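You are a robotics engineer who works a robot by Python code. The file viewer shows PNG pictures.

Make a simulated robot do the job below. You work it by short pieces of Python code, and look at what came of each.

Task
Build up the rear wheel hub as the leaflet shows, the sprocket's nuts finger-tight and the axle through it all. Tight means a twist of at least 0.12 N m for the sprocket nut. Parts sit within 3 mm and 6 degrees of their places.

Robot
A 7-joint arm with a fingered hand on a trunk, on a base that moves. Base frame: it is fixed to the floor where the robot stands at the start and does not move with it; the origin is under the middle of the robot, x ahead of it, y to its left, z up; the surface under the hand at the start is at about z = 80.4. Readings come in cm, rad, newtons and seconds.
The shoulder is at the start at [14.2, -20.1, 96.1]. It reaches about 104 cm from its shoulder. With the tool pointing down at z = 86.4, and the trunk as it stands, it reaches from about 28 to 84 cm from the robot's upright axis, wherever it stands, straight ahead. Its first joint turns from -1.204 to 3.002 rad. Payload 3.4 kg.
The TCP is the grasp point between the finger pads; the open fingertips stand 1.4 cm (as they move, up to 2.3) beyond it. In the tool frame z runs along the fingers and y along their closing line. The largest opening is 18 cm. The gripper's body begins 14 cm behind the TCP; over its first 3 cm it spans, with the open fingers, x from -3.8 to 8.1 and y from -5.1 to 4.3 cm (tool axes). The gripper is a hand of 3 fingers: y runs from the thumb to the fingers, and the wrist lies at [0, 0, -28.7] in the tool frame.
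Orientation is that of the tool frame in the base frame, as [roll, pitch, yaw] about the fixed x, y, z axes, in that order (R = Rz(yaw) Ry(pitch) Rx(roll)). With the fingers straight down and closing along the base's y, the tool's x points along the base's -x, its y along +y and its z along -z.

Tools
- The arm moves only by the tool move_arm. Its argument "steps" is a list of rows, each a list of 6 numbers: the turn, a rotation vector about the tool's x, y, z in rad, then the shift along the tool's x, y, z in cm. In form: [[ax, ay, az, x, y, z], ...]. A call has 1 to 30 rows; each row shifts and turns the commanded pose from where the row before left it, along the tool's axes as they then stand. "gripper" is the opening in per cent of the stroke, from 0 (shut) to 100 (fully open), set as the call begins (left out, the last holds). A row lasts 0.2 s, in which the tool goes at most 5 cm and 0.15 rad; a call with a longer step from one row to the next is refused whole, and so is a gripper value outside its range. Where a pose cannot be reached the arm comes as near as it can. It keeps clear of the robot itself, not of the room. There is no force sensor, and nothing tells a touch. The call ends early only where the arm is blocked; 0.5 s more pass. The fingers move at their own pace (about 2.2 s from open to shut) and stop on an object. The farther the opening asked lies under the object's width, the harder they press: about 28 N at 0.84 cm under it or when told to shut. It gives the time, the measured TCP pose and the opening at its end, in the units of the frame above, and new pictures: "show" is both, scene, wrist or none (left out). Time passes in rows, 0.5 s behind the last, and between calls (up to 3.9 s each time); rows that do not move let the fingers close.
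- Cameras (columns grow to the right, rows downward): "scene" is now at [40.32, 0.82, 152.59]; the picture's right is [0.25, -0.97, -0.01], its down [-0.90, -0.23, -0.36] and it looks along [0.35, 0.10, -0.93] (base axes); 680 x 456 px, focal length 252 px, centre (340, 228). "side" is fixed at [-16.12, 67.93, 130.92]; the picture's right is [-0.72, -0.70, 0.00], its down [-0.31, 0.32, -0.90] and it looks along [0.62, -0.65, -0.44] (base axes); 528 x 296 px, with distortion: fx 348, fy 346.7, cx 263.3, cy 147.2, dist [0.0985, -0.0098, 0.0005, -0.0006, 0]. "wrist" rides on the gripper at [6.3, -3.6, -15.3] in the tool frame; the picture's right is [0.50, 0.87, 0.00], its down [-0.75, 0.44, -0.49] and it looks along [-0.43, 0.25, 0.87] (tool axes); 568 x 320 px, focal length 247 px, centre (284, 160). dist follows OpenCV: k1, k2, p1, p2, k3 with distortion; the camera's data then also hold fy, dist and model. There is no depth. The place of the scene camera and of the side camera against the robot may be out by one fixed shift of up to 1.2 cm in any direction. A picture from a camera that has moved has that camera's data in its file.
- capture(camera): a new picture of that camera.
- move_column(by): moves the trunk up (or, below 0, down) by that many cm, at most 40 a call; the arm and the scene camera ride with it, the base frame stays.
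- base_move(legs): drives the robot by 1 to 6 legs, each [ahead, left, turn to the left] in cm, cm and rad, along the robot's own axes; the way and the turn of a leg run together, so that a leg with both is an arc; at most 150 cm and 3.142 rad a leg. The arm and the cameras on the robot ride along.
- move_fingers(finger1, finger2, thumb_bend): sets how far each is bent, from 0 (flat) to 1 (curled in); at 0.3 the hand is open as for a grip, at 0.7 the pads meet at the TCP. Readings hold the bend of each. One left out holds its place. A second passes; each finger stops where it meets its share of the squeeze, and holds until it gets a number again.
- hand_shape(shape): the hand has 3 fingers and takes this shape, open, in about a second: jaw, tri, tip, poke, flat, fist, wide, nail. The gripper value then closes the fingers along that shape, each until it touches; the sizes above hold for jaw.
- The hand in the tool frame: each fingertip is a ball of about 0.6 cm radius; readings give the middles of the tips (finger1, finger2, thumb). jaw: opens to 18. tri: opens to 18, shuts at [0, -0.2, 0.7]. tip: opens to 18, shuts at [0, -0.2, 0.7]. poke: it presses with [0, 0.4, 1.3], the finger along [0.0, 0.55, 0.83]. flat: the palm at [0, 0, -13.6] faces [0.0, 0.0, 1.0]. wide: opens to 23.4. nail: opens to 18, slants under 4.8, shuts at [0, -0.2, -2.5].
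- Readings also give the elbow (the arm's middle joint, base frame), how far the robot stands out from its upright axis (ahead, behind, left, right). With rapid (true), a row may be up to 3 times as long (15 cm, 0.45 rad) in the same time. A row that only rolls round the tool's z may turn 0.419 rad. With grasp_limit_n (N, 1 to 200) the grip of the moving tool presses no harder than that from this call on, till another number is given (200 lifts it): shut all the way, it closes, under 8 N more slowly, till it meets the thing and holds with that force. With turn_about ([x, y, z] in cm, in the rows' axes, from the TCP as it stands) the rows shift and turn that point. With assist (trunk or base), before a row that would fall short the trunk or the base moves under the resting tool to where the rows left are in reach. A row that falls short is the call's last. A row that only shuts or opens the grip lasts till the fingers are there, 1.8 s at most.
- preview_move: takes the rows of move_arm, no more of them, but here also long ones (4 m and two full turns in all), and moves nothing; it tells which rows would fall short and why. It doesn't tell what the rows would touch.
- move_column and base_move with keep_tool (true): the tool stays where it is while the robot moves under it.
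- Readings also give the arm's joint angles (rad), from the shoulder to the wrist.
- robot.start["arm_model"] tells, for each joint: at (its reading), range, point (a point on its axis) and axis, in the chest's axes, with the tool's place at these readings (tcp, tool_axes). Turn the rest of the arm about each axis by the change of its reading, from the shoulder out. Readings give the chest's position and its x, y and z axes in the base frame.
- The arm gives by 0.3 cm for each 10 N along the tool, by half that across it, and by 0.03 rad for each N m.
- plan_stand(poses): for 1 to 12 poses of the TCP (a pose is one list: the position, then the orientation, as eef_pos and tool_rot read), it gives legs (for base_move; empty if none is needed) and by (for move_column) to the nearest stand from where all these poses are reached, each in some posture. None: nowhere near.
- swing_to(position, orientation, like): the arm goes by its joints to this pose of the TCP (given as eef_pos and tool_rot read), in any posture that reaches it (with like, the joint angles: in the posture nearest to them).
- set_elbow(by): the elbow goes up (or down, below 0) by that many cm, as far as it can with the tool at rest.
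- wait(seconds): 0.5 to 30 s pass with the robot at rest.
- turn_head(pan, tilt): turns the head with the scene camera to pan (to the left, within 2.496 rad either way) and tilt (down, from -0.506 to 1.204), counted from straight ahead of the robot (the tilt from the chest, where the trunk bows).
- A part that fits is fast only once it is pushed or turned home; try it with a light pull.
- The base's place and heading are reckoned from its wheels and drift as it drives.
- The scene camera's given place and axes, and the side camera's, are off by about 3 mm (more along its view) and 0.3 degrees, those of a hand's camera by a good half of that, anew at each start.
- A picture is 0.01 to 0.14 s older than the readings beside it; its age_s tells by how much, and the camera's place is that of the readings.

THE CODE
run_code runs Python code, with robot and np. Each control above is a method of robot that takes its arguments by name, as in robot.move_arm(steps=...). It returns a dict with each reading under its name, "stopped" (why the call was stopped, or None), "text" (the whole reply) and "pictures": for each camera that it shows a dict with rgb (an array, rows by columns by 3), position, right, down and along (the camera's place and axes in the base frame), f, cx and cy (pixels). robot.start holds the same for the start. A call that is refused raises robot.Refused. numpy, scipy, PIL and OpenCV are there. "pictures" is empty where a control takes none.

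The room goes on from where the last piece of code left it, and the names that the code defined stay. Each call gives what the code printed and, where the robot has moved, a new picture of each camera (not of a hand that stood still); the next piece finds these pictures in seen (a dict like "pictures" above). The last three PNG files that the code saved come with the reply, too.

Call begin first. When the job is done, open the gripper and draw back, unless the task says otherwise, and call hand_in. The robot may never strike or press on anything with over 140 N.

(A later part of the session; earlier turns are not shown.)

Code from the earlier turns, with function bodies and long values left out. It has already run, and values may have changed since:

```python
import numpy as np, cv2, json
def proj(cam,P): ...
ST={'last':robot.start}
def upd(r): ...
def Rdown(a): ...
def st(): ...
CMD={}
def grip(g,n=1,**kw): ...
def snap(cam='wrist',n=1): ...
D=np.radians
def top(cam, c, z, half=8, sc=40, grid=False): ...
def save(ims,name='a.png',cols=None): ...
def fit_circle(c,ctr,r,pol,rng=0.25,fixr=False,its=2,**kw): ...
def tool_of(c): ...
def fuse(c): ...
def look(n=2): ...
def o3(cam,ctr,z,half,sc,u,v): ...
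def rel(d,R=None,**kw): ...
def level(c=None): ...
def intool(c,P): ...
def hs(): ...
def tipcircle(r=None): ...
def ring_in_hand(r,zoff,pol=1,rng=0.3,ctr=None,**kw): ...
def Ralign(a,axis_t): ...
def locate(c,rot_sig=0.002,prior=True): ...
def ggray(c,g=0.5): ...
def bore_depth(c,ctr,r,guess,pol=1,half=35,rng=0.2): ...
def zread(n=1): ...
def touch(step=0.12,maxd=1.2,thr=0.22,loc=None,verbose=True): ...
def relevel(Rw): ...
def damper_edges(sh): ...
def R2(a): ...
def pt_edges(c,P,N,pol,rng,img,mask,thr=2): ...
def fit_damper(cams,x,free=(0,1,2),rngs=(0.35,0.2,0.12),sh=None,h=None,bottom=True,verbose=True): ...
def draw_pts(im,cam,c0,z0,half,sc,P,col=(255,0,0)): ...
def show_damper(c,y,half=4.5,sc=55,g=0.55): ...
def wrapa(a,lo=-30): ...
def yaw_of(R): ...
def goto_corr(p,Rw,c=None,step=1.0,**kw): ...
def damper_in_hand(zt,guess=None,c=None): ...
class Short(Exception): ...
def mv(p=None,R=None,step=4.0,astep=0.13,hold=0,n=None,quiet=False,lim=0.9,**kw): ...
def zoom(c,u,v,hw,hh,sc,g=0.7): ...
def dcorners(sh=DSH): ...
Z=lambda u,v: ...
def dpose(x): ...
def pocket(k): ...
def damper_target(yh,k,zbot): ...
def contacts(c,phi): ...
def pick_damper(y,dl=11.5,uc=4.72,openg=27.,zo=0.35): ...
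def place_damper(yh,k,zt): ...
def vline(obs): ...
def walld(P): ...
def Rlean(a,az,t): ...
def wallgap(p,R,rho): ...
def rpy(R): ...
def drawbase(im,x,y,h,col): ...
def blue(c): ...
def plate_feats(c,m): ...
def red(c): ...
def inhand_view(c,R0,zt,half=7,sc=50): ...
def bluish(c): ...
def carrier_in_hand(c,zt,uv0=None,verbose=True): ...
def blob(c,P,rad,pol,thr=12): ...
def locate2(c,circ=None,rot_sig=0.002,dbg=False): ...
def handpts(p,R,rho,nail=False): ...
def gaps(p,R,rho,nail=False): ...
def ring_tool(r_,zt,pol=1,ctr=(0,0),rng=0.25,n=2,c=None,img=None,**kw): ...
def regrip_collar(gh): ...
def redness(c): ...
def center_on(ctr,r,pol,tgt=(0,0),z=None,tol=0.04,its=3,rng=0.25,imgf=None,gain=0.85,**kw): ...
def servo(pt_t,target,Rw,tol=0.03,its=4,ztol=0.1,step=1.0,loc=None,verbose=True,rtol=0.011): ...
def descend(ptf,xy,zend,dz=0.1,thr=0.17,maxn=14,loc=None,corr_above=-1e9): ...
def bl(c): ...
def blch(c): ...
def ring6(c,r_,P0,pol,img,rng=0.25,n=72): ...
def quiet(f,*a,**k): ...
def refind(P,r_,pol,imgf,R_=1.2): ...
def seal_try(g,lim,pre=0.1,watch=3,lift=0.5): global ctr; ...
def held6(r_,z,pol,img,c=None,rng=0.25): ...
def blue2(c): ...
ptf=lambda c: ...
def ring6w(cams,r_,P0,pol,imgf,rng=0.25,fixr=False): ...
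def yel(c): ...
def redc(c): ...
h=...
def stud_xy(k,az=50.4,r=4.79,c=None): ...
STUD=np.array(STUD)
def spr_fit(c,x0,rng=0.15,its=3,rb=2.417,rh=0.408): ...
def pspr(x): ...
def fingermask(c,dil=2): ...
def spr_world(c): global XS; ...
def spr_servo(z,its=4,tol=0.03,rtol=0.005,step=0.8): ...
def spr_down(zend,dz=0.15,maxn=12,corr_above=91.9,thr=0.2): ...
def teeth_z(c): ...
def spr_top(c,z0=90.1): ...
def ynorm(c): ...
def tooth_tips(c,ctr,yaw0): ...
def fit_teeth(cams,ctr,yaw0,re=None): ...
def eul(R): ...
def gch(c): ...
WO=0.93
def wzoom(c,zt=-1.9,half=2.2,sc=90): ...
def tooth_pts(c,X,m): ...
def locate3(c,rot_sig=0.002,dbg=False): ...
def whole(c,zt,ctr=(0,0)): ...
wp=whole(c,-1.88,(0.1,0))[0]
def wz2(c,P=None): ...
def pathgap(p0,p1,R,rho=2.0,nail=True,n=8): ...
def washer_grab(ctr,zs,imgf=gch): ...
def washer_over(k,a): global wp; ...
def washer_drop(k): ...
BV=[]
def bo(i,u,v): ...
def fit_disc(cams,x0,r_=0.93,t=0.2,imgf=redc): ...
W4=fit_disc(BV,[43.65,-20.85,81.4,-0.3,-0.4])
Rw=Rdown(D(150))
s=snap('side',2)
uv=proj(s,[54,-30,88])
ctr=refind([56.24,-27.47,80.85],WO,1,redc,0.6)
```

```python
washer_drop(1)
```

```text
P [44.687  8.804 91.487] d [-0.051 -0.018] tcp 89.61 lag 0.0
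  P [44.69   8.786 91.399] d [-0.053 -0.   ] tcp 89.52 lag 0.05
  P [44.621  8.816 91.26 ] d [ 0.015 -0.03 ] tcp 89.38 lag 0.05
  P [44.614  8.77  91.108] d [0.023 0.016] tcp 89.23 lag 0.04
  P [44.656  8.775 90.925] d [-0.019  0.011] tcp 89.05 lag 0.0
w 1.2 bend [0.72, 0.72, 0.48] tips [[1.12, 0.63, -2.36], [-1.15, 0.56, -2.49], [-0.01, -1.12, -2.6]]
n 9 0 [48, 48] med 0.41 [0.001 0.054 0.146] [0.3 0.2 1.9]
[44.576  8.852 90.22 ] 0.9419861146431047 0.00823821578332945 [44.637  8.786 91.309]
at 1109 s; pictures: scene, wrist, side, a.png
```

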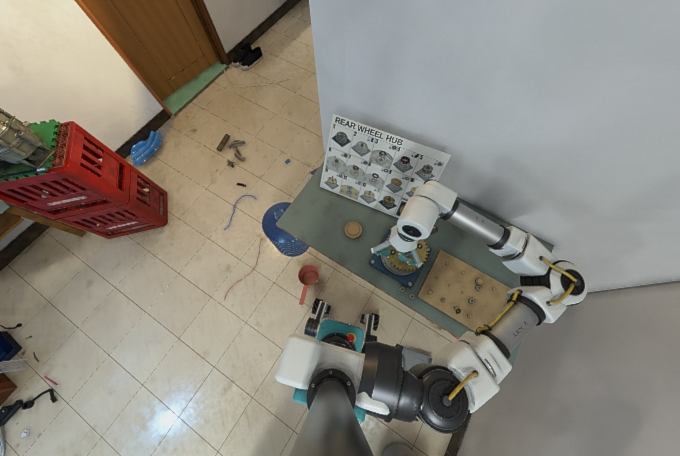

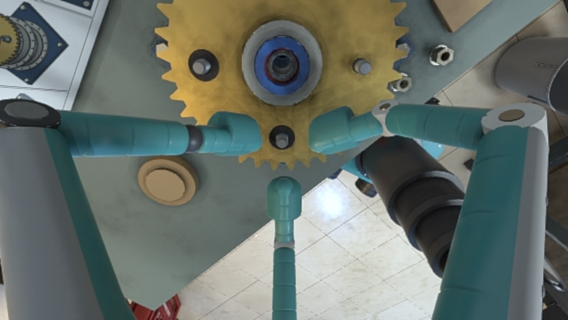

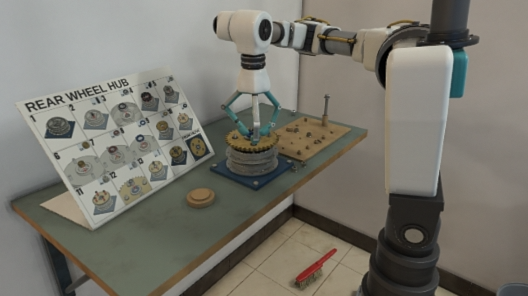

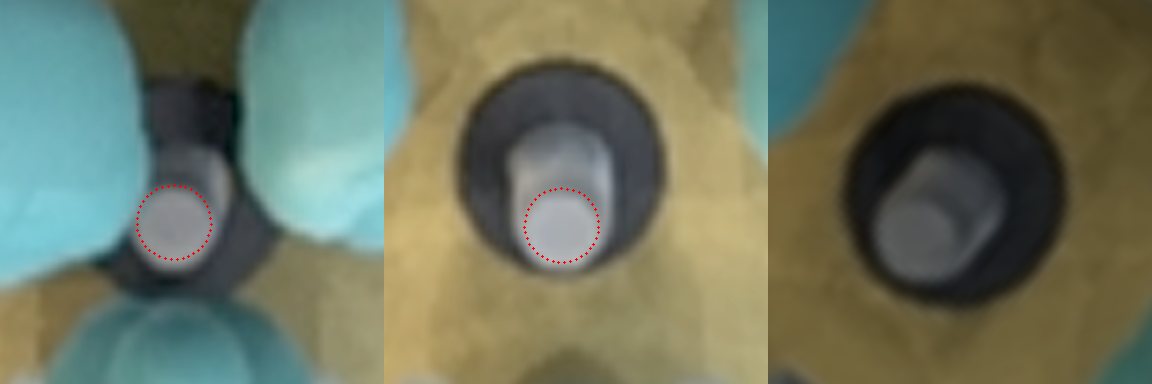

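```python
mv([44.6,8.8,94]);mv([46,-14,97],Rdown(D(10)),astep=0.15)
upd(robot.hand_shape(shape='poke'));hs()
mv([43.5,-21.2,92],Rdown(D(0)),hold=1);st()
mv([43.47,-21.22,85.0],step=2,hold=2);hs()
c=look(3);print(tool_of(c)[0],ST['last']['elbow'])
W4b=fit_disc([c]+BV[:3],W4)
save([np.clip(top(c,[43.9,-20.5],81.4,2.5,100,grid=True)*1.5,0,255).astype(np.uint8)],'a.png')
```

```text
mv err [0.3  0.2  0.04] [-0.005 -0.002 -0.   ]
w 0.01 bend [0.75, 0.75, 0.7] tips [[1.24, 0.87, -4.46], [-1.35, 0.68, -4.47], [-0.03, 0.22, 0.66]]
t 1116.0 pos [43.61, -20.99, 91.97] rot [-3.139, 0.003, 3.136] w 0.01 poke q [1.6, 1.794, -1.267, 2.347, -1.415, 1.709, 2.539] trunk [-25.5, 28.7]
mv err [-0.05  0.3   0.12] [-0.005 -0.003 -0.006]
w 0.01 bend [0.74, 0.74, 0.7] tips [[1.24, 0.83, -4.6], [-1.34, 0.84, -4.64], [-0.14, 0.01, 0.72]]
[ 43.407 -20.92   85.086] [25.2, -51.22, 115.98]
[ 43.641 -20.91   81.413] tilt 38.4 normal az -124.8 0.69
at 1117 s; pictures: scene, wrist, side, a.png
```

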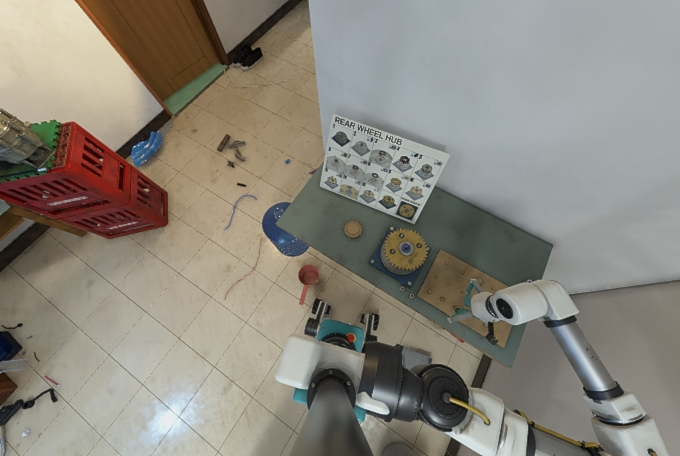

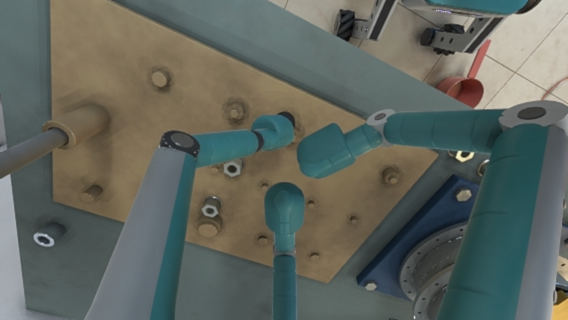

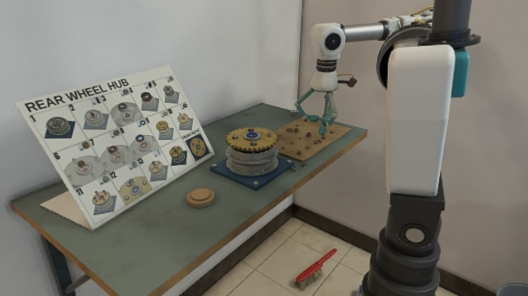

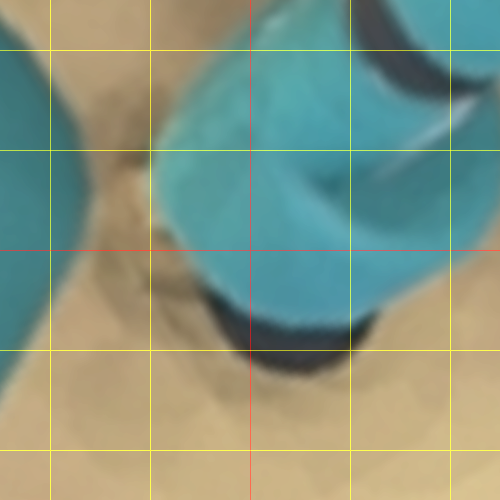

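```python
TIP=[]
def ball(c=None):
    c=c or look(1);p,R=tool_of(c);TIP.append(ST['last']['fingertips'][2]);return p+R@np.mean(TIP[-6:],0),c
def ball_to(P,its=3,tol=0.05,step=0.6):
    for i in range(its):
        b,c=ball();d=np.array(P)-b
        if np.linalg.norm(d)<tol:break
        rel(d*(1 if np.linalg.norm(d)>0.4 else 0.8),step=step)
    b,c=ball();print('ball',b);return b,c
def pz(c): return np.clip(top(c,[43.9,-21.2],81.0,3,60,grid=False)*1.4,0,255).astype(np.uint8)
b,c=ball_to([43.47,-21.22,82.45],4);ims=[pz(c)]
off=b-CMD['p']
for P in ([43.47,-21.22,82.2],[43.46,-21.24,82.05],[43.44,-21.3,81.9],[43.41,-21.4,81.76],[43.38,-21.5,81.62],[43.34,-21.62,81.5],[43.31,-21.75,81.4]):
    mv(np.array(P)-off,hold=1,quiet=True);b,c=ball();print(P,b,(b-P).round(2));ims.append(pz(c))
    if b[2]-P[2]>0.3:break
save(ims,'a.png',cols=4)
```

```text
ball [ 43.433 -21.198  82.398]
[43.47, -21.22, 82.2] [ 43.509 -21.166  82.231] [0.04 0.05 0.03]
[43.46, -21.24, 82.05] [ 43.474 -21.29   82.138] [ 0.01 -0.05  0.09]
[43.44, -21.3, 81.9] [ 43.461 -21.346  81.992] [ 0.02 -0.05  0.09]
[43.41, -21.4, 81.76] [ 43.421 -21.378  81.956] [0.01 0.02 0.2 ]
[43.38, -21.5, 81.62] [ 43.326 -21.439  81.931] [-0.05  0.06  0.31]
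at 1124 s; pictures: scene, wrist, side, a.png
```

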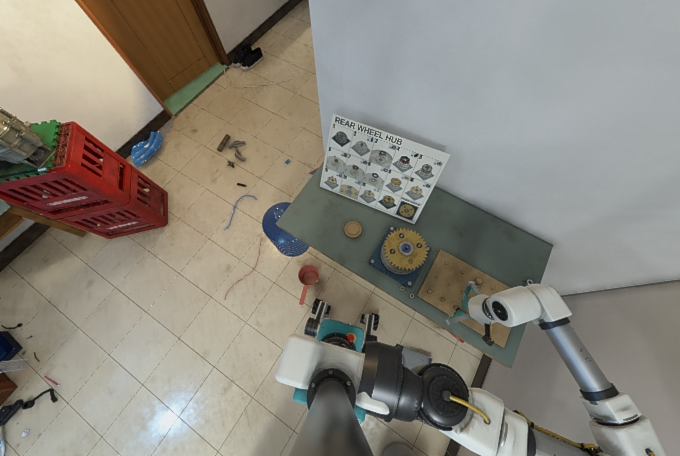

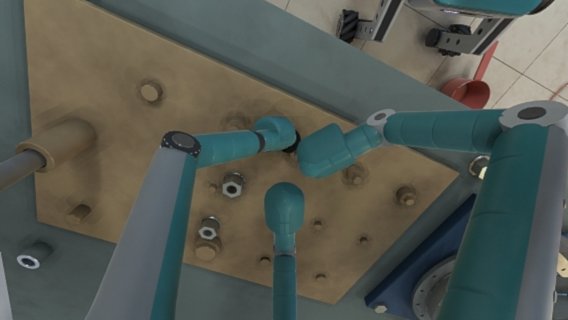

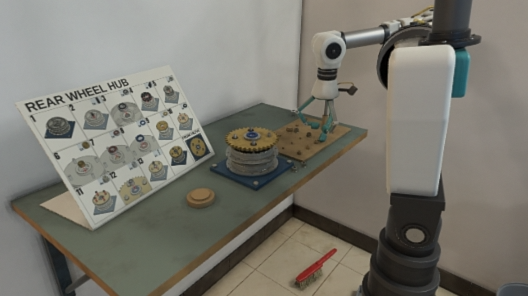

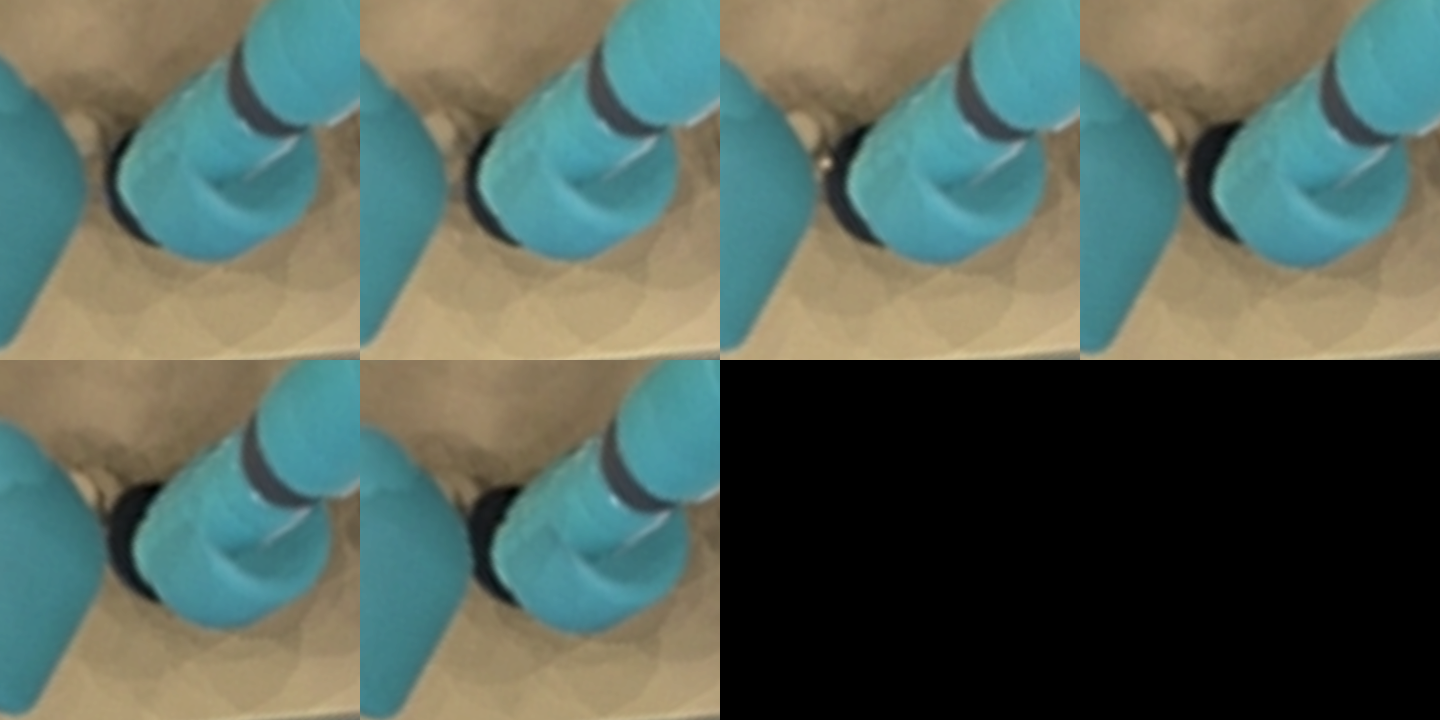

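```python
ims=[];u=np.array([-0.35,-0.94,0])
for i in range(6):
    rel(u*0.15,hold=1);b,c=ball();print(b,(b-CMD['p']-off).round(2),ST['last']['fingertips'][2]);ims.append(pz(c))
    if b[2]<81.72:break
save(ims,'a.png',cols=3)
```

```text
[ 43.315 -21.656  81.726] [-0.01 -0.01  0.11] [0.02, -0.24, 0.83]
[ 43.268 -21.732  81.603] [-0.01  0.05 -0.02] [0.0, -0.02, 0.76]
at 1126 s; pictures: scene, wrist, side, a.png
```

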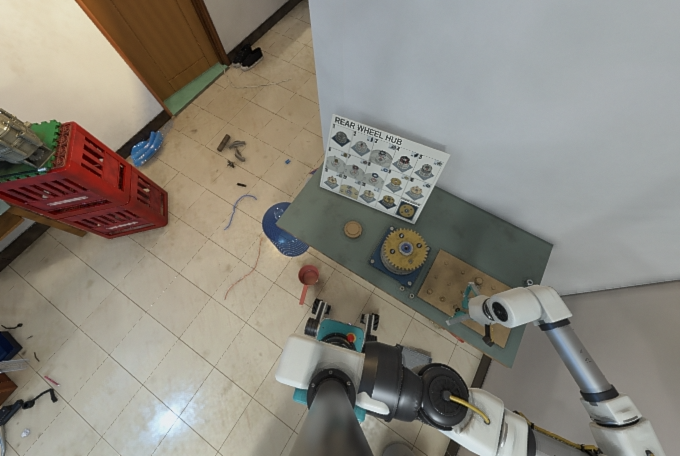

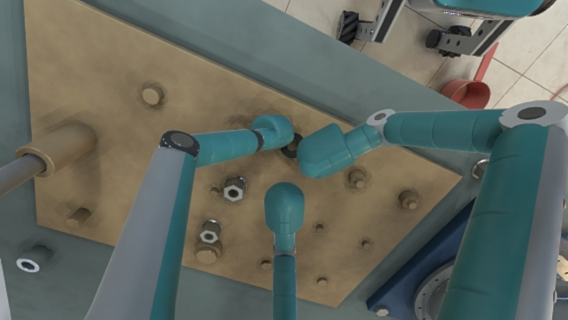

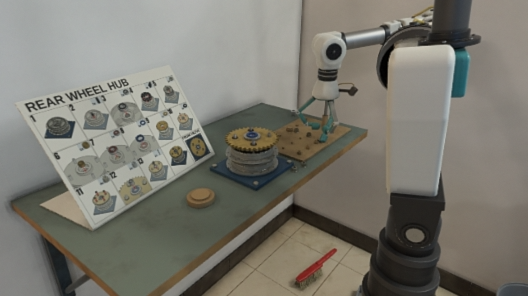

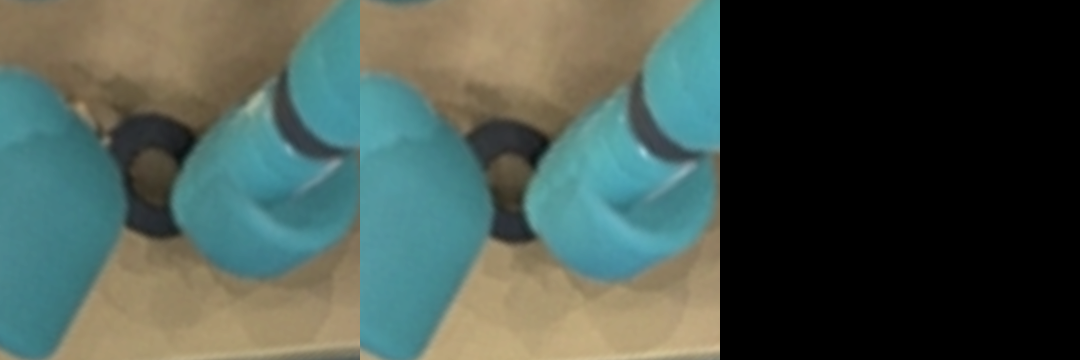

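```python
rel([0,-0.2,1.8],step=0.8)
t_=np.array([0.848,-0.53,0]);n_=np.array([-0.53,-0.848,0]);C0=np.array([43.666,-20.91,81.65])+n_*0.15
b,c=ball_to(C0-t_*2.0+[0,0,1.8],2,step=1.0)
b,c=ball_to(C0-t_*2.0,3,step=0.8);ims=[pz(c)]
for i in range(7):
    rel(t_*(0.4 if i==0 else 0.25),hold=1);b,c=ball();print(b);ims.append(pz(c))
save(ims,'a.png',cols=4)
```

```text
ball [ 41.895 -19.987  83.406]
ball [ 41.928 -20.021  81.712]
[ 42.258 -20.084  81.592]
[ 42.33  -20.237  81.649]
[ 42.466 -20.359  81.69 ]
[ 42.769 -20.535  81.742]
[ 42.96  -20.627  81.658]
[ 43.192 -20.746  81.624]
[ 43.407 -20.952  81.748]
at 1136 s; pictures: scene, wrist, side, a.png
```

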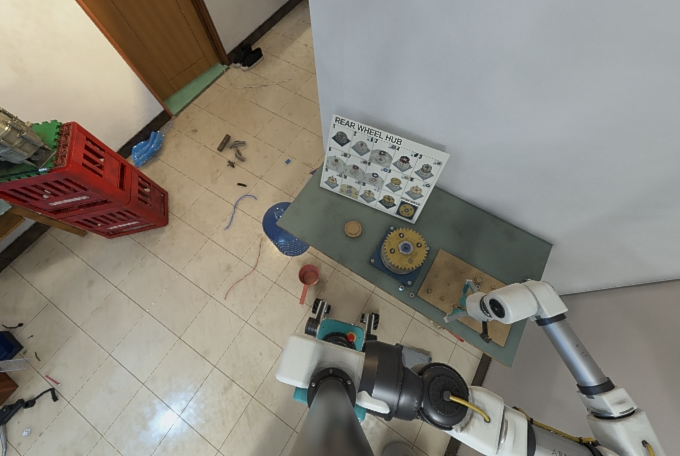

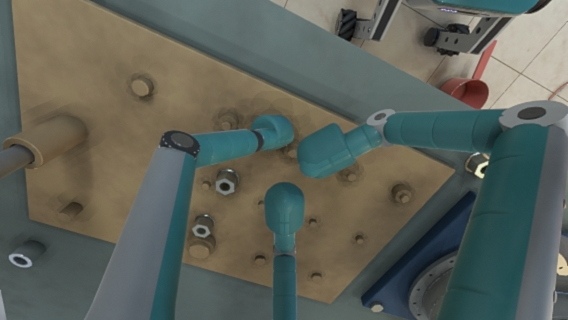

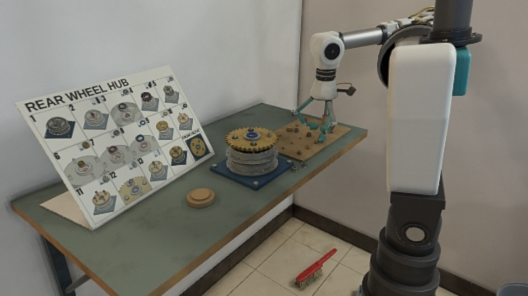

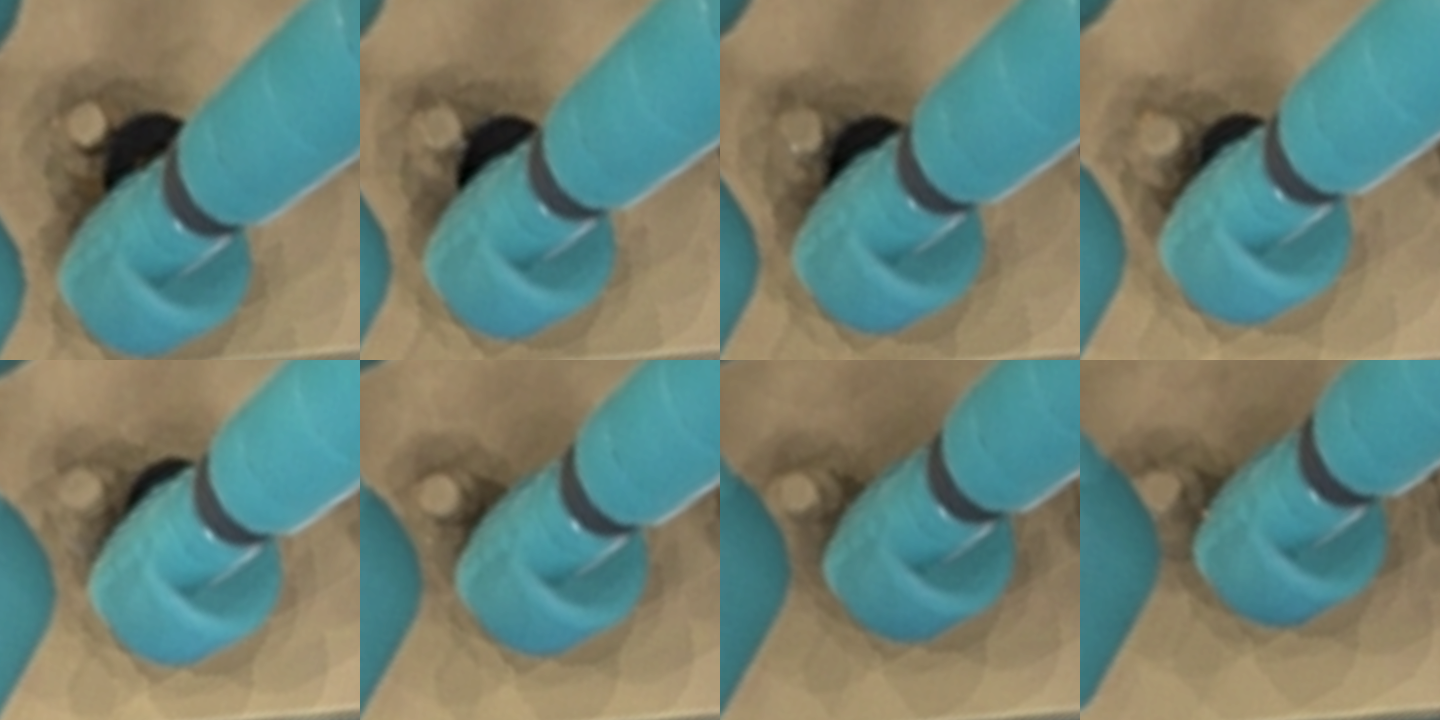

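```python
rel([0,0,2.0],step=0.8);rel([1.0,-2.2,1.0],step=1.5)
c=look(3)
save([np.clip(top(c,[44.5,-21.5],80.9,4,80,grid=True)*1.4,0,255).astype(np.uint8)],'a.png')
```

```text
at 1138 s; pictures: scene, wrist, side, a.png
```

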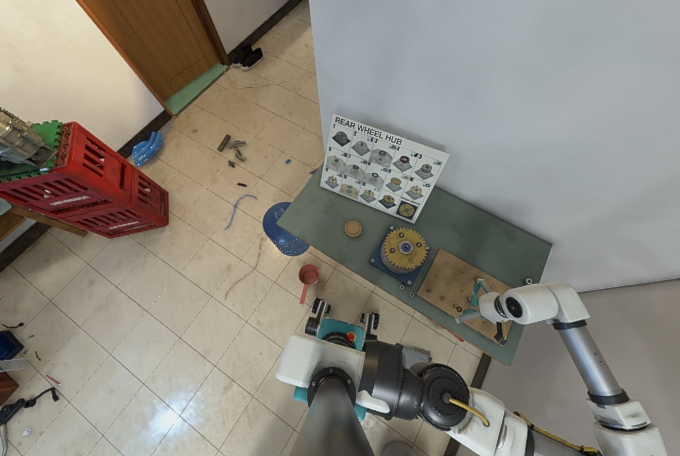

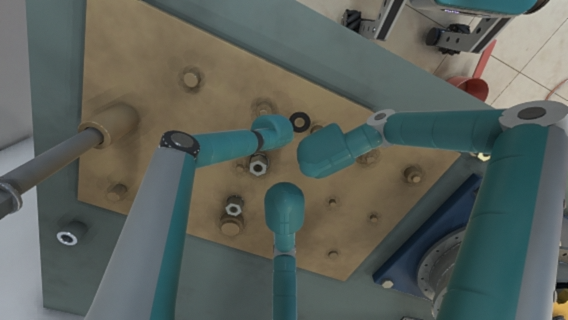

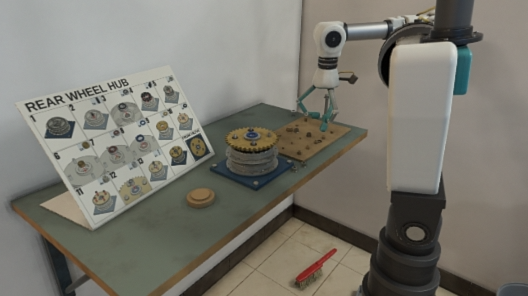

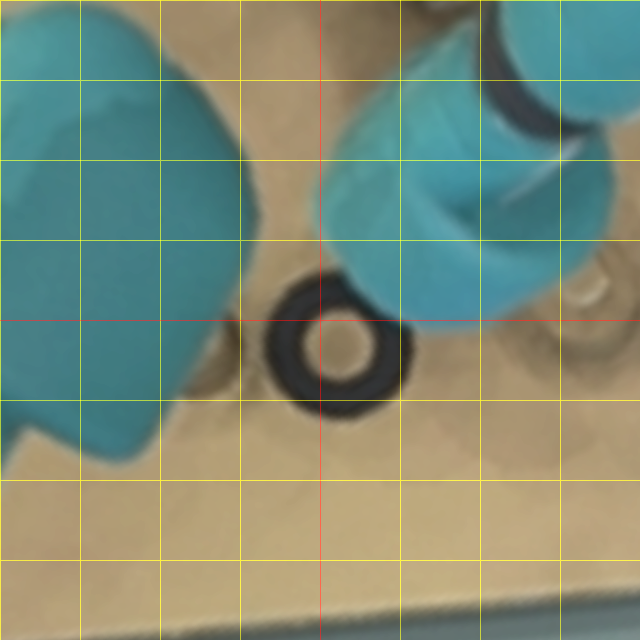

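```python
f=fit_circle(c,[44.18,-21.75,80.9],WO,1,0.2,img=redc(c));print(f[0],f[1]);w=f[0]
b,c=ball_to([w[0],w[1],82.6],2,step=1.0)
b,c=ball_to([w[0],w[1],81.85],3)
z_,pr=touch(step=0.1,maxd=0.8,thr=0.15);print(z_,pr,ball()[0]);rel([0,0,pr-0.1])
b0,c=ball()
for i in range(4):
    rel([0.55,-0.07,0],step=0.3,hold=1);b,c=ball();print(b,ST['last']['fingertips'][2])
rel([0,0,1.5],step=0.5);rel([1.0,-2.2,1.5],step=1.5)
c=look(3)
save([np.clip(top(c,[46,-22],80.9,4,80,grid=True)*1.4,0,255).astype(np.uint8)],'a.png')
```

```text
[ 44.195 -21.744  80.9  ] 0.9395171773419185
ball [ 44.182 -21.769  82.65 ]
ball [ 44.251 -21.691  81.842]
cmd [82.53 82.43 82.33 82.23 82.13 82.03 81.93] z [82.6  82.61 82.5  82.34 82.27 82.25 82.22]
82.22312871725296 0.15053279918789286 [ 44.289 -21.751  81.47 ]
[ 44.627 -21.789  81.539] [0.03, 0.11, 0.72]
[ 45.156 -21.924  81.481] [0.03, 0.11, 0.72]
[ 45.754 -21.929  81.53 ] [-0.03, 0.0, 0.86]
[ 46.262 -22.048  81.513] [-0.03, 0.0, 0.86]
at 1152 s; pictures: scene, wrist, side, a.png
```

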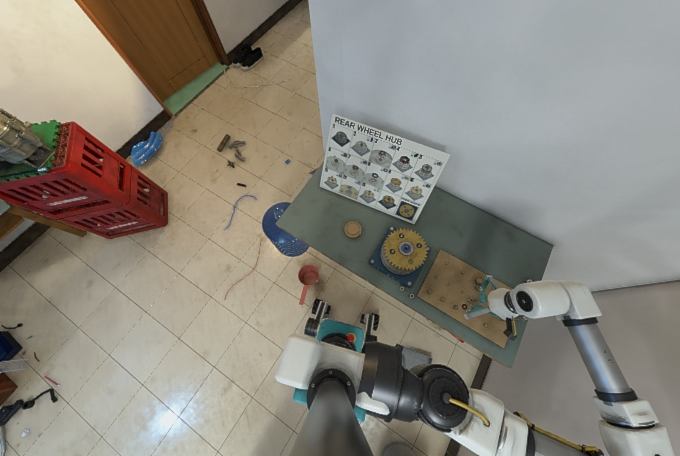

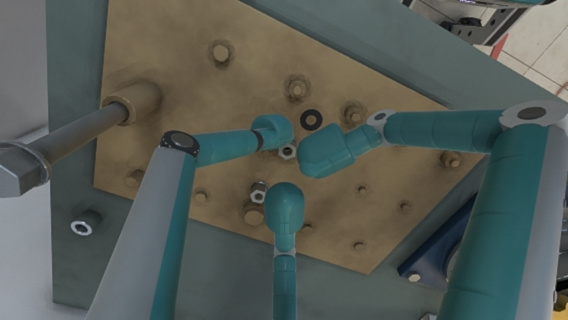

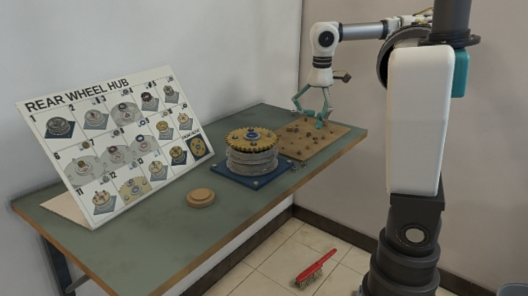

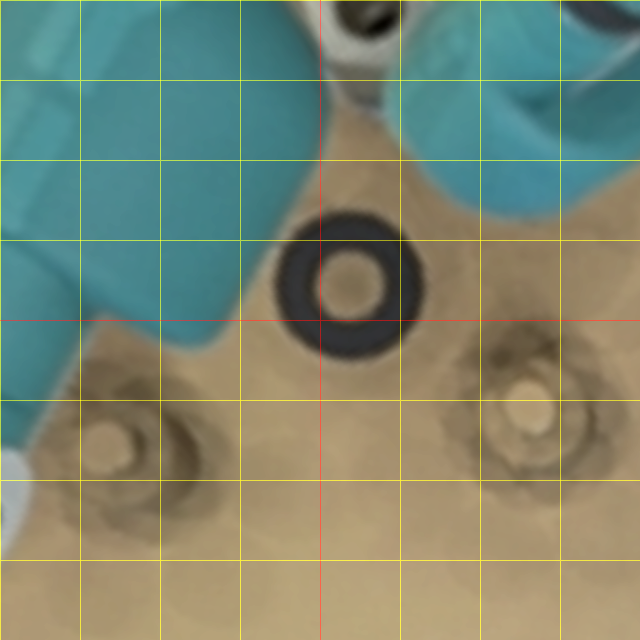

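```python
mv([46,-21,93],step=3);mv([47,-12,96],Rdown(D(148)),astep=0.15)
upd(robot.hand_shape(shape='nail'));grip(3.0/18*100,6,grasp_limit_n=5);hs()
Rw=Rdown(D(148));print(pathgap([46.43,-22.38,92],[46.43,-22.38,78.9],Rw,2.1))
mv([46.43,-22.38,92],hold=1);mv([46.43,-22.38,82],step=2,hold=2)
ctr=refind([46.43,-22.38,80.85],WO,1,redc,0.6);print(ctr)
c,ctr=center_on(ctr,WO,1,z=81.0,imgf=redc,tol=0.08,thr=2,its=2)
washer_grab(ctr,80.8,redc)
```

```text
mv err [-0.19  0.26  0.13] [-0.004 -0.005 -0.004]
w 2.94 bend [0.69, 0.69, 0.48] tips [[1.83, 1.01, -2.5], [-1.81, 0.97, -2.54], [0.07, -2.16, -2.46]]
{'leaf': 26.8, 'wall': 31.2, 'axle': 3.1}
[ 46.33 -22.38  80.85]
  obj [ 46.349 -22.438  80.85 ] 0.949 tool [ 46.25  -22.37   82.125] d [ 0.099 -0.066 -1.125] tilt [ 1.  -0.2  0. ]
  obj [ 46.368 -22.297  80.85 ] 0.947 tool [ 46.442 -22.297  81.03 ] d [-0.074 -0.     0.   ] tilt [0.6 0.3 0. ]
  obj [ 46.368 -22.297  80.85 ] 0.947 tool [ 46.442 -22.297  81.03 ] d [-0.074 -0.    -1.53 ] tilt [0.6 0.3 0. ]
  obj [ 46.374 -22.322  80.85 ] 0.959 tool [ 46.409 -22.325  79.456] d [-0.034  0.004  0.   ] tilt [-0.5  0.8  0. ]
cmd [79.35 79.23 79.11 78.99 78.87 78.75 78.63] z [79.46 79.43 79.24 79.22 79.04 79.01 78.98]
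(array([-0.084,  0.024, -1.9  ]), np.float64(0.961), np.float64(0.009)) (array([ 0.021,  0.008, -2.497]), 2.068134701421666)
w 1.28 bend [0.72, 0.72, 0.48] tips [[1.19, 0.71, -2.46], [-1.15, 0.63, -2.55], [-0.07, -1.06, -2.66]]
w 1.23 bend [0.72, 0.72, 0.48] tips [[1.12, 0.57, -2.54], [-1.15, 0.63, -2.55], [-0.03, -1.16, -2.59]]
w 1.23 bend [0.72, 0.72, 0.48] tips [[1.12, 0.57, -2.54], [-1.15, 0.63, -2.55], [-0.03, -1.16, -2.59]]
at 1175 s; pictures: scene, wrist, side, a.png
```

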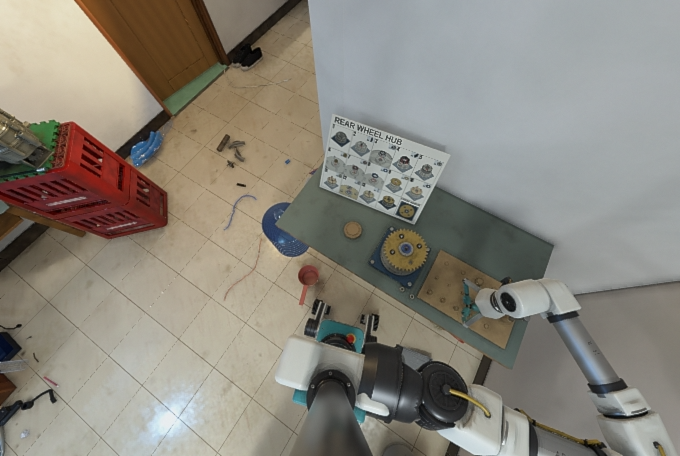

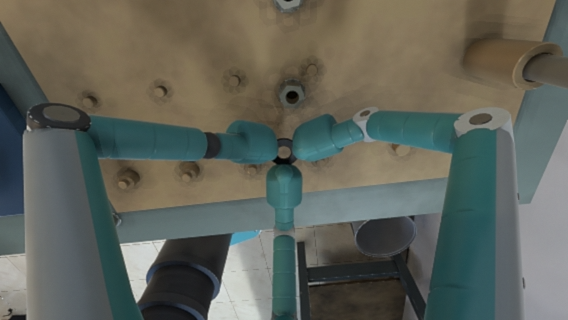

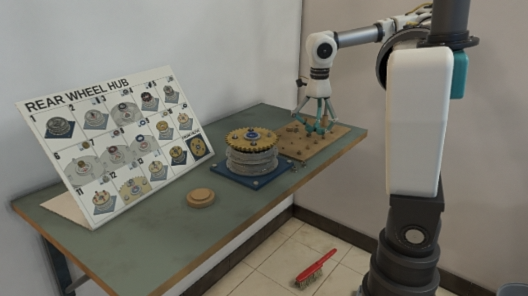

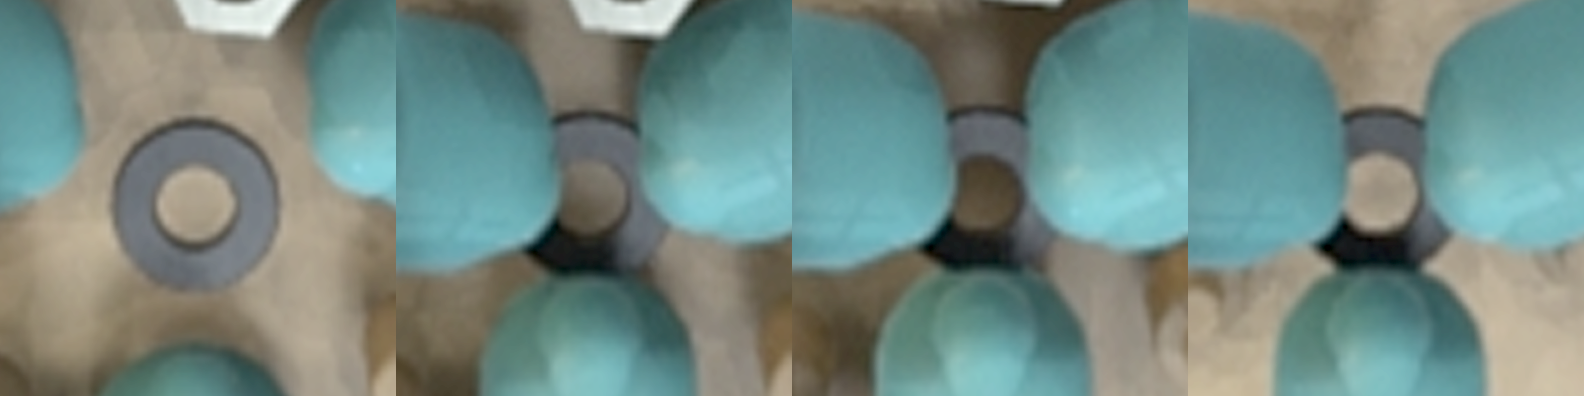

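```python
mv([46.4,-21.5,93],step=2.0);mv([46,-10,93],step=2.5)
k=2;washer_over(2,200.4)
```

```text
mv err [0.21 0.25 0.2 ] [-0.002 -0.002 -0.008]
mv err [0.193 0.222 0.1  ] [ 0.     0.001 -0.011]
w 0.0 bend [0.74, 0.74, 0.5] tips [[0.59, 0.21, -2.35], [-0.58, 0.21, -2.37], [0.03, -0.64, -2.4]]
n 9 0 [48, 48] med 0.37 [-0.033  0.109  0.191] [0.6 0.3 2.7]
Traceback (most recent call last):
  File "code160", line 2, in <module>
    k=2;washer_over(2,200.4)
        ~~~~~~~~~~~^^^^^^^^^
  File "code145", line 4, in washer_over
    c=locate3(snap(n=2),dbg=True);ims=[wz2(c,STUD[k])];h=whole(c,-1.88,(0.05,-0.08));print(h);wp=h[0]
                                                         ~~~~~^^^^^^^^^^^^^^^^^^^^^^
  File "code140", line 5, in whole
    return np.array([-f[0][0],f[0][1],zt]),round(f[1],3),round(f[3],3),len(f[2])
                      ~^^^
TypeError: 'NoneType' object is not subscriptable
at 1181 s; pictures: scene, wrist, side
```

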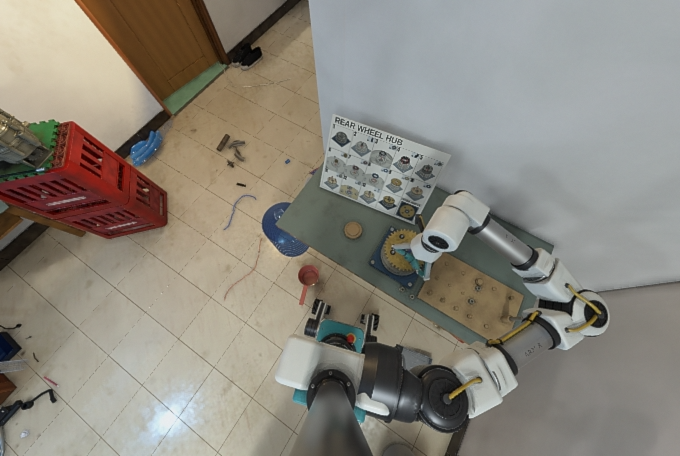

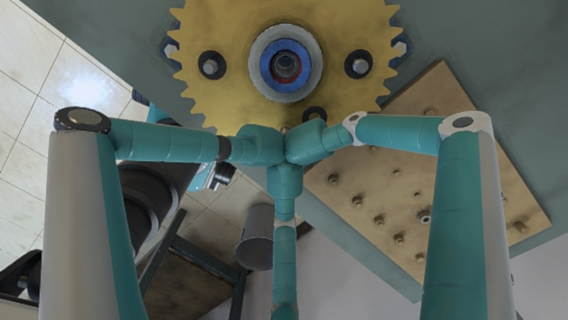

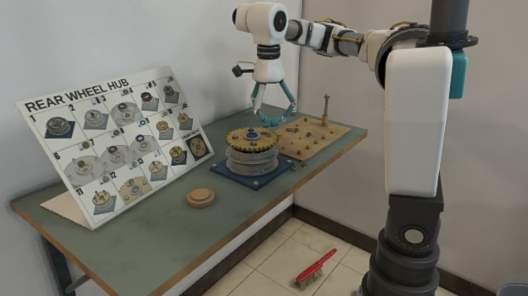

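```python
grip(3.2/18*100,3);hs()
c=locate3(snap(n=3),dbg=True)
save([top(c,[46.5,2.5],90.22,4,90,grid=True)],'a.png')
```

```text
w 3.2 bend [0.68, 0.68, 0.48] tips [[2.06, 1.04, -2.54], [-2.04, 1.12, -2.55], [0.02, -2.22, -2.47]]
n 10 0 [48, 48] med 0.39 [-0.04   0.107  0.189] [0.8 0.1 3. ]
at 1183 s; pictures: scene, wrist, side, a.png
```

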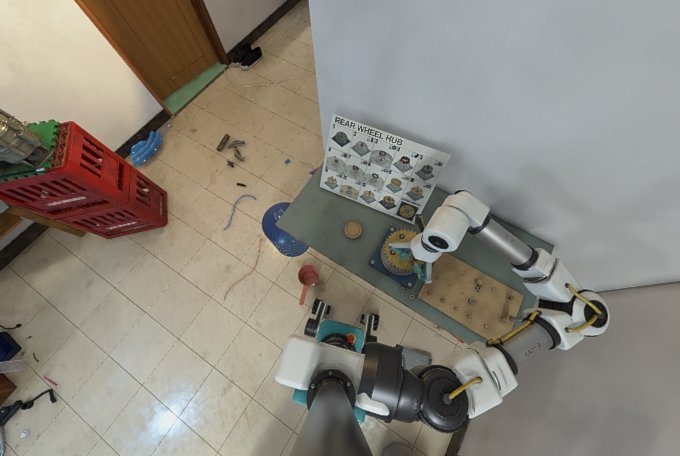

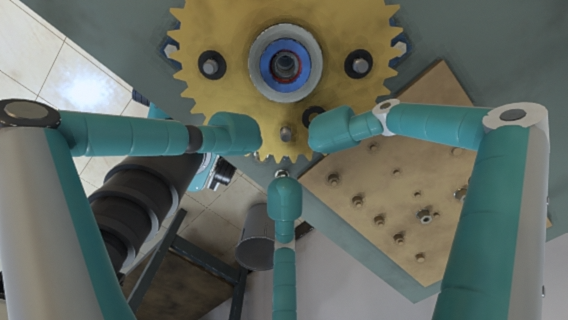

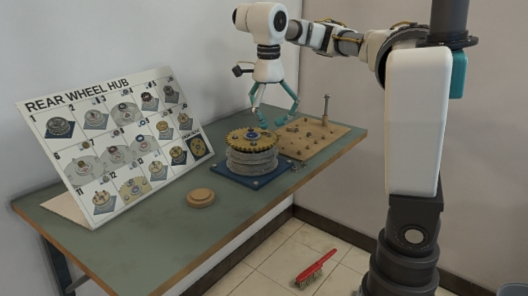

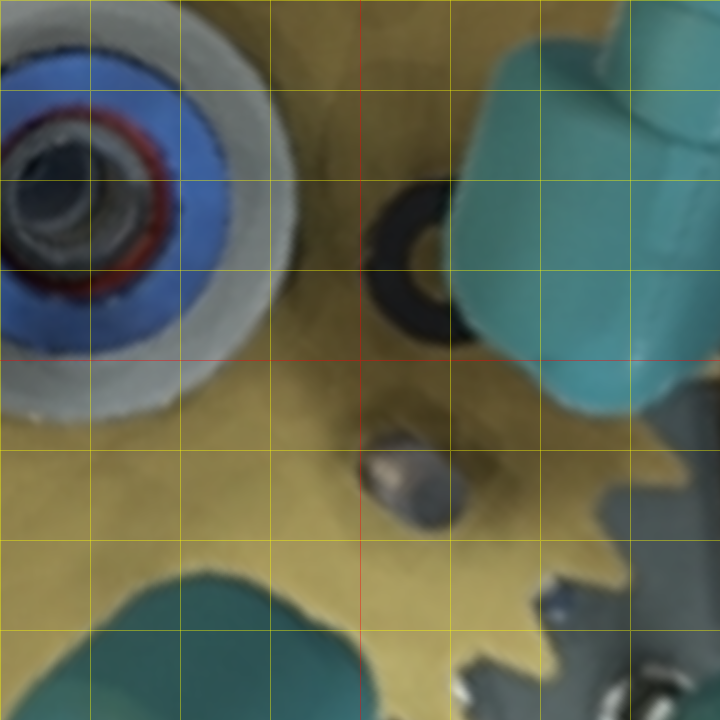

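```python
Rw=Rdown(D(220));grip(2.8/18*100,3)
mv([47.6,1.4,91.0],Rw,step=1.5,hold=2)
c=locate3(snap(n=2),dbg=True);f=fit_circle(c,[47.6,1.5,90.22],WO,1,0.25,img=redc(c));print(f[0],f[1]);w=f[0]
c=servo(np.array([0,0,-1.88]),[w[0],w[1],90.7],Rw,tol=0.05,its=3,step=0.8)
f=fit_circle(c,w,WO,1,0.25,img=redc(c));print(f[0],f[1])
save([wzoom(c,half=3,sc=100)],'a.png')
```

```text
mv err [0.24 0.27 0.17] [-0.007  0.    -0.004]
n 9 0 [47, 48] med 0.38 [-0.054  0.092  0.177] [ 0.4 -0.5  1.8]
[47.59   1.511 90.22 ] 0.9470104723488266
  at [47.722  1.714 93.173] d [-0.132 -0.203 -2.473] rot [7.1 0.8 2.2]
  at [47.653  1.448 90.725] d [-0.063  0.063 -0.025] rot [-6.6  2.9  2. ]
  at [47.59   1.481 90.695] d [-0.     0.03   0.005] rot [-6.   2.2  2.2]
[47.597  1.517 90.22 ] 0.953096016389417
at 1187 s; pictures: scene, wrist, side, a.png
```

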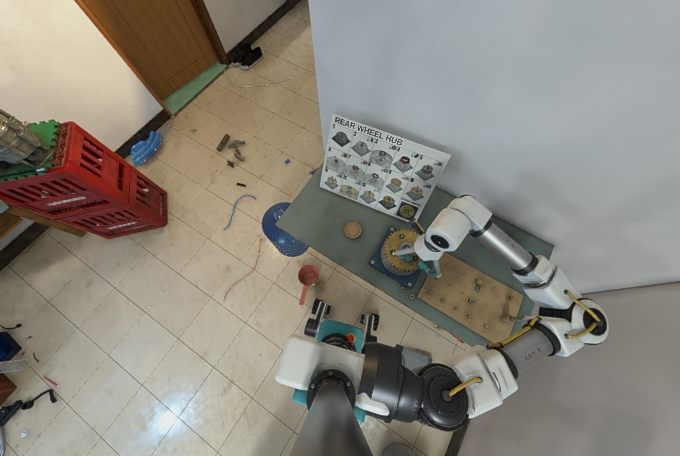

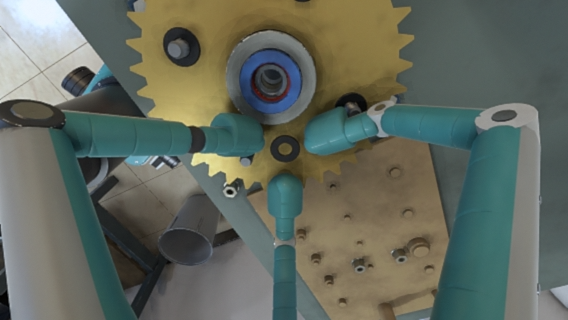

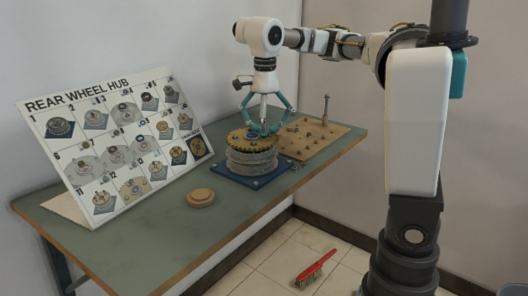

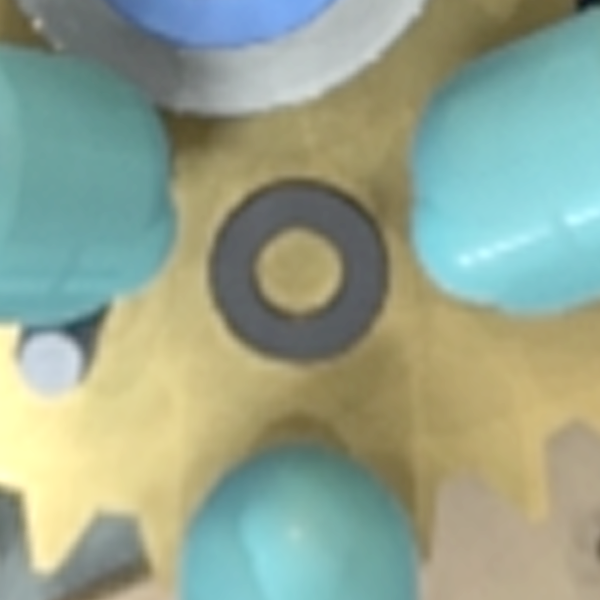

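```python
z_,pr=touch(maxd=1.0,loc=locate3,thr=0.18);print(z_,pr);rel([0,0,pr-0.1])
c=snap(n=2);ims=[wzoom(c)];print(ring_tool(WO,-1.9,1,img=redc,c=c,thr=2)[:3])
grip(0,n=1,grasp_limit_n=5);hs();ims.append(wzoom(snap()))
rel([0,0,1.9],step=0.8,hold=1);hs();c=locate3(snap(n=2));ims.append(wzoom(c))
h=whole(c,-1.88,(0.05,-0.08));print(h,tool_of(c)[0]);wp=h[0]
assert h[3]>25 and 0.38<h[1]<0.47 and ST['last']['width']>1.0
c=servo(wp,np.r_[STUD[2][:2],91.85],Rw,tol=0.035,its=4,step=0.8);ims.append(wzoom(c));hs()
save(ims,'b.png')
c,l=descend(lambda c:wp,STUD[2][:2],91.52,dz=0.1,corr_above=91.4);hs()
save([wz2(c,STUD[2])],'a.png')
```

```text
cmd [88.51 88.39 88.27 88.15 88.03] z [88.81 88.74 88.67 88.61 88.61]
88.60615677371571 0.24820251727289389
(array([ 0.217, -0.006, -1.9  ]), np.float64(0.931), np.float64(0.008))
w 0.03 bend [0.74, 0.75, 0.51] tips [[0.58, 0.39, -2.53], [-0.33, 0.36, -2.54], [0.03, -0.4, -2.51]]
w 0.03 bend [0.74, 0.75, 0.5] tips [[0.49, 0.38, -2.47], [-0.4, 0.38, -2.52], [0.03, -0.4, -2.51]]
Traceback (most recent call last):
  File "code163", line 5, in <module>
    h=whole(c,-1.88,(0.05,-0.08));print(h,tool_of(c)[0]);wp=h[0]
  File "code140", line 5, in whole
    return np.array([-f[0][0],f[0][1],zt]),round(f[1],3),round(f[3],3),len(f[2])
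                      ~^^^
TypeError: 'NoneType' object is not subscriptable
at 1193 s; pictures: scene, wrist, side
```

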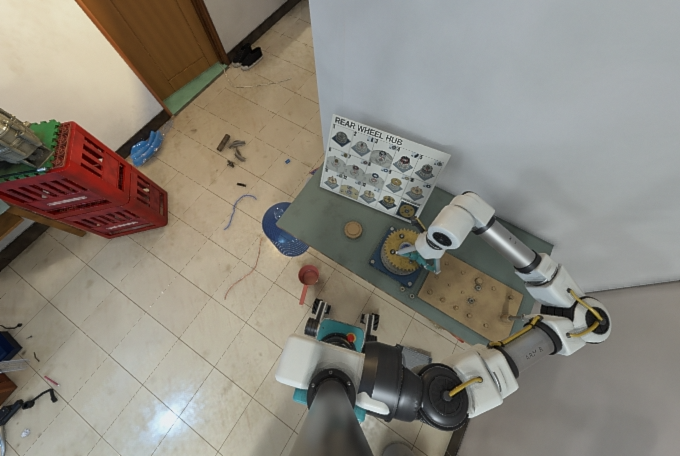

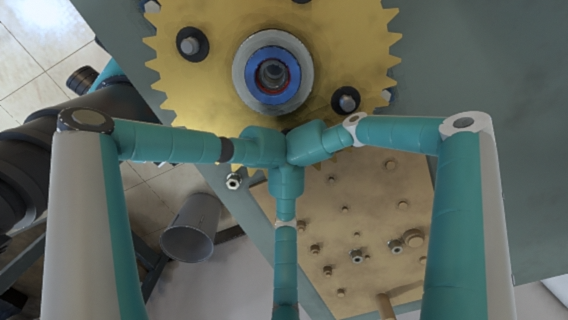

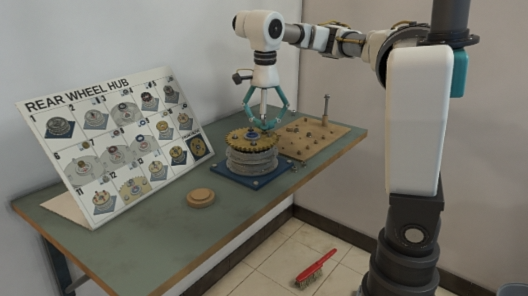

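```python
grip(2.6/18*100,3);hs()
c=locate3(snap(n=2),dbg=True);f=fit_circle(c,w,WO,1,0.25,img=redc(c));print(f[0],f[1]);w=f[0]
c=servo(np.array([0,0,-1.88]),[w[0],w[1],90.75],Rw,tol=0.05,its=3,step=0.8)
ims=[wzoom(c,half=3,sc=70)]
for i in range(8):
    rel([0,0,-0.12],hold=1);c=locate3(snap());p,R=tool_of(c);print(p,(p-CMD['p']).round(2),np.array(ST['last']['fingertips']).ravel())
    if p[2]<88.38 or p[2]-CMD['p'][2]>0.75:break
ims.append(wzoom(c,half=3,sc=70))
save(ims,'a.png')
```

```text
w 2.59 bend [0.7, 0.7, 0.48] tips [[1.61, 0.91, -2.52], [-1.71, 0.99, -2.56], [0.04, -1.94, -2.55]]
n 7 0 [48, 48] med 0.45 [0.014 0.049 0.179] [ 0.  -0.2  3. ]
[47.813  1.261 90.22 ] 0.9525550274550445
  at [47.532  1.469 92.307] d [ 0.281 -0.208 -1.557] rot [-5.9  2.5  2.7]
  at [47.805  1.358 90.707] d [ 0.007 -0.097  0.043] rot [-6.4  3.1  2.9]
  at [47.864  1.237 90.772] d [-0.051  0.024 -0.022] rot [-6.4  2.9  2.6]
[47.825  1.275 88.798] [0.13 0.31 0.37] [ 1.61  0.91 -2.52 -1.71  0.99 -2.56  0.04 -1.94 -2.55]
[47.856  1.272 88.621] [0.16 0.31 0.31] [ 1.61  0.91 -2.52 -1.71  0.99 -2.56  0.04 -1.94 -2.55]
[47.804  1.254 88.552] [0.1  0.29 0.36] [ 1.73  1.05 -2.56 -1.71  0.99 -2.56  0.04 -1.94 -2.55]
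[47.832  1.231 88.543] [0.13 0.27 0.47] [ 1.58  1.01 -2.52 -1.68  0.93 -2.52  0.04 -1.94 -2.55]
[47.788  1.205 88.459] [0.09 0.24 0.51] [ 1.58  1.01 -2.52 -1.65  1.01 -2.55  0.04 -1.94 -2.55]
[47.814  1.193 88.401] [0.11 0.23 0.57] [ 1.58  1.01 -2.52 -1.65  1.01 -2.55  0.04 -1.94 -2.55]
[47.826  1.146 88.397] [0.13 0.18 0.68] [ 1.5   0.96 -2.52 -1.65  1.01 -2.55  0.04 -1.94 -2.55]
[47.813  1.156 88.394] [0.11 0.19 0.8 ] [ 1.6   0.97 -2.49 -1.65  1.01 -2.55  0.04 -1.94 -2.55]
at 1201 s; pictures: scene, wrist, side, a.png
```

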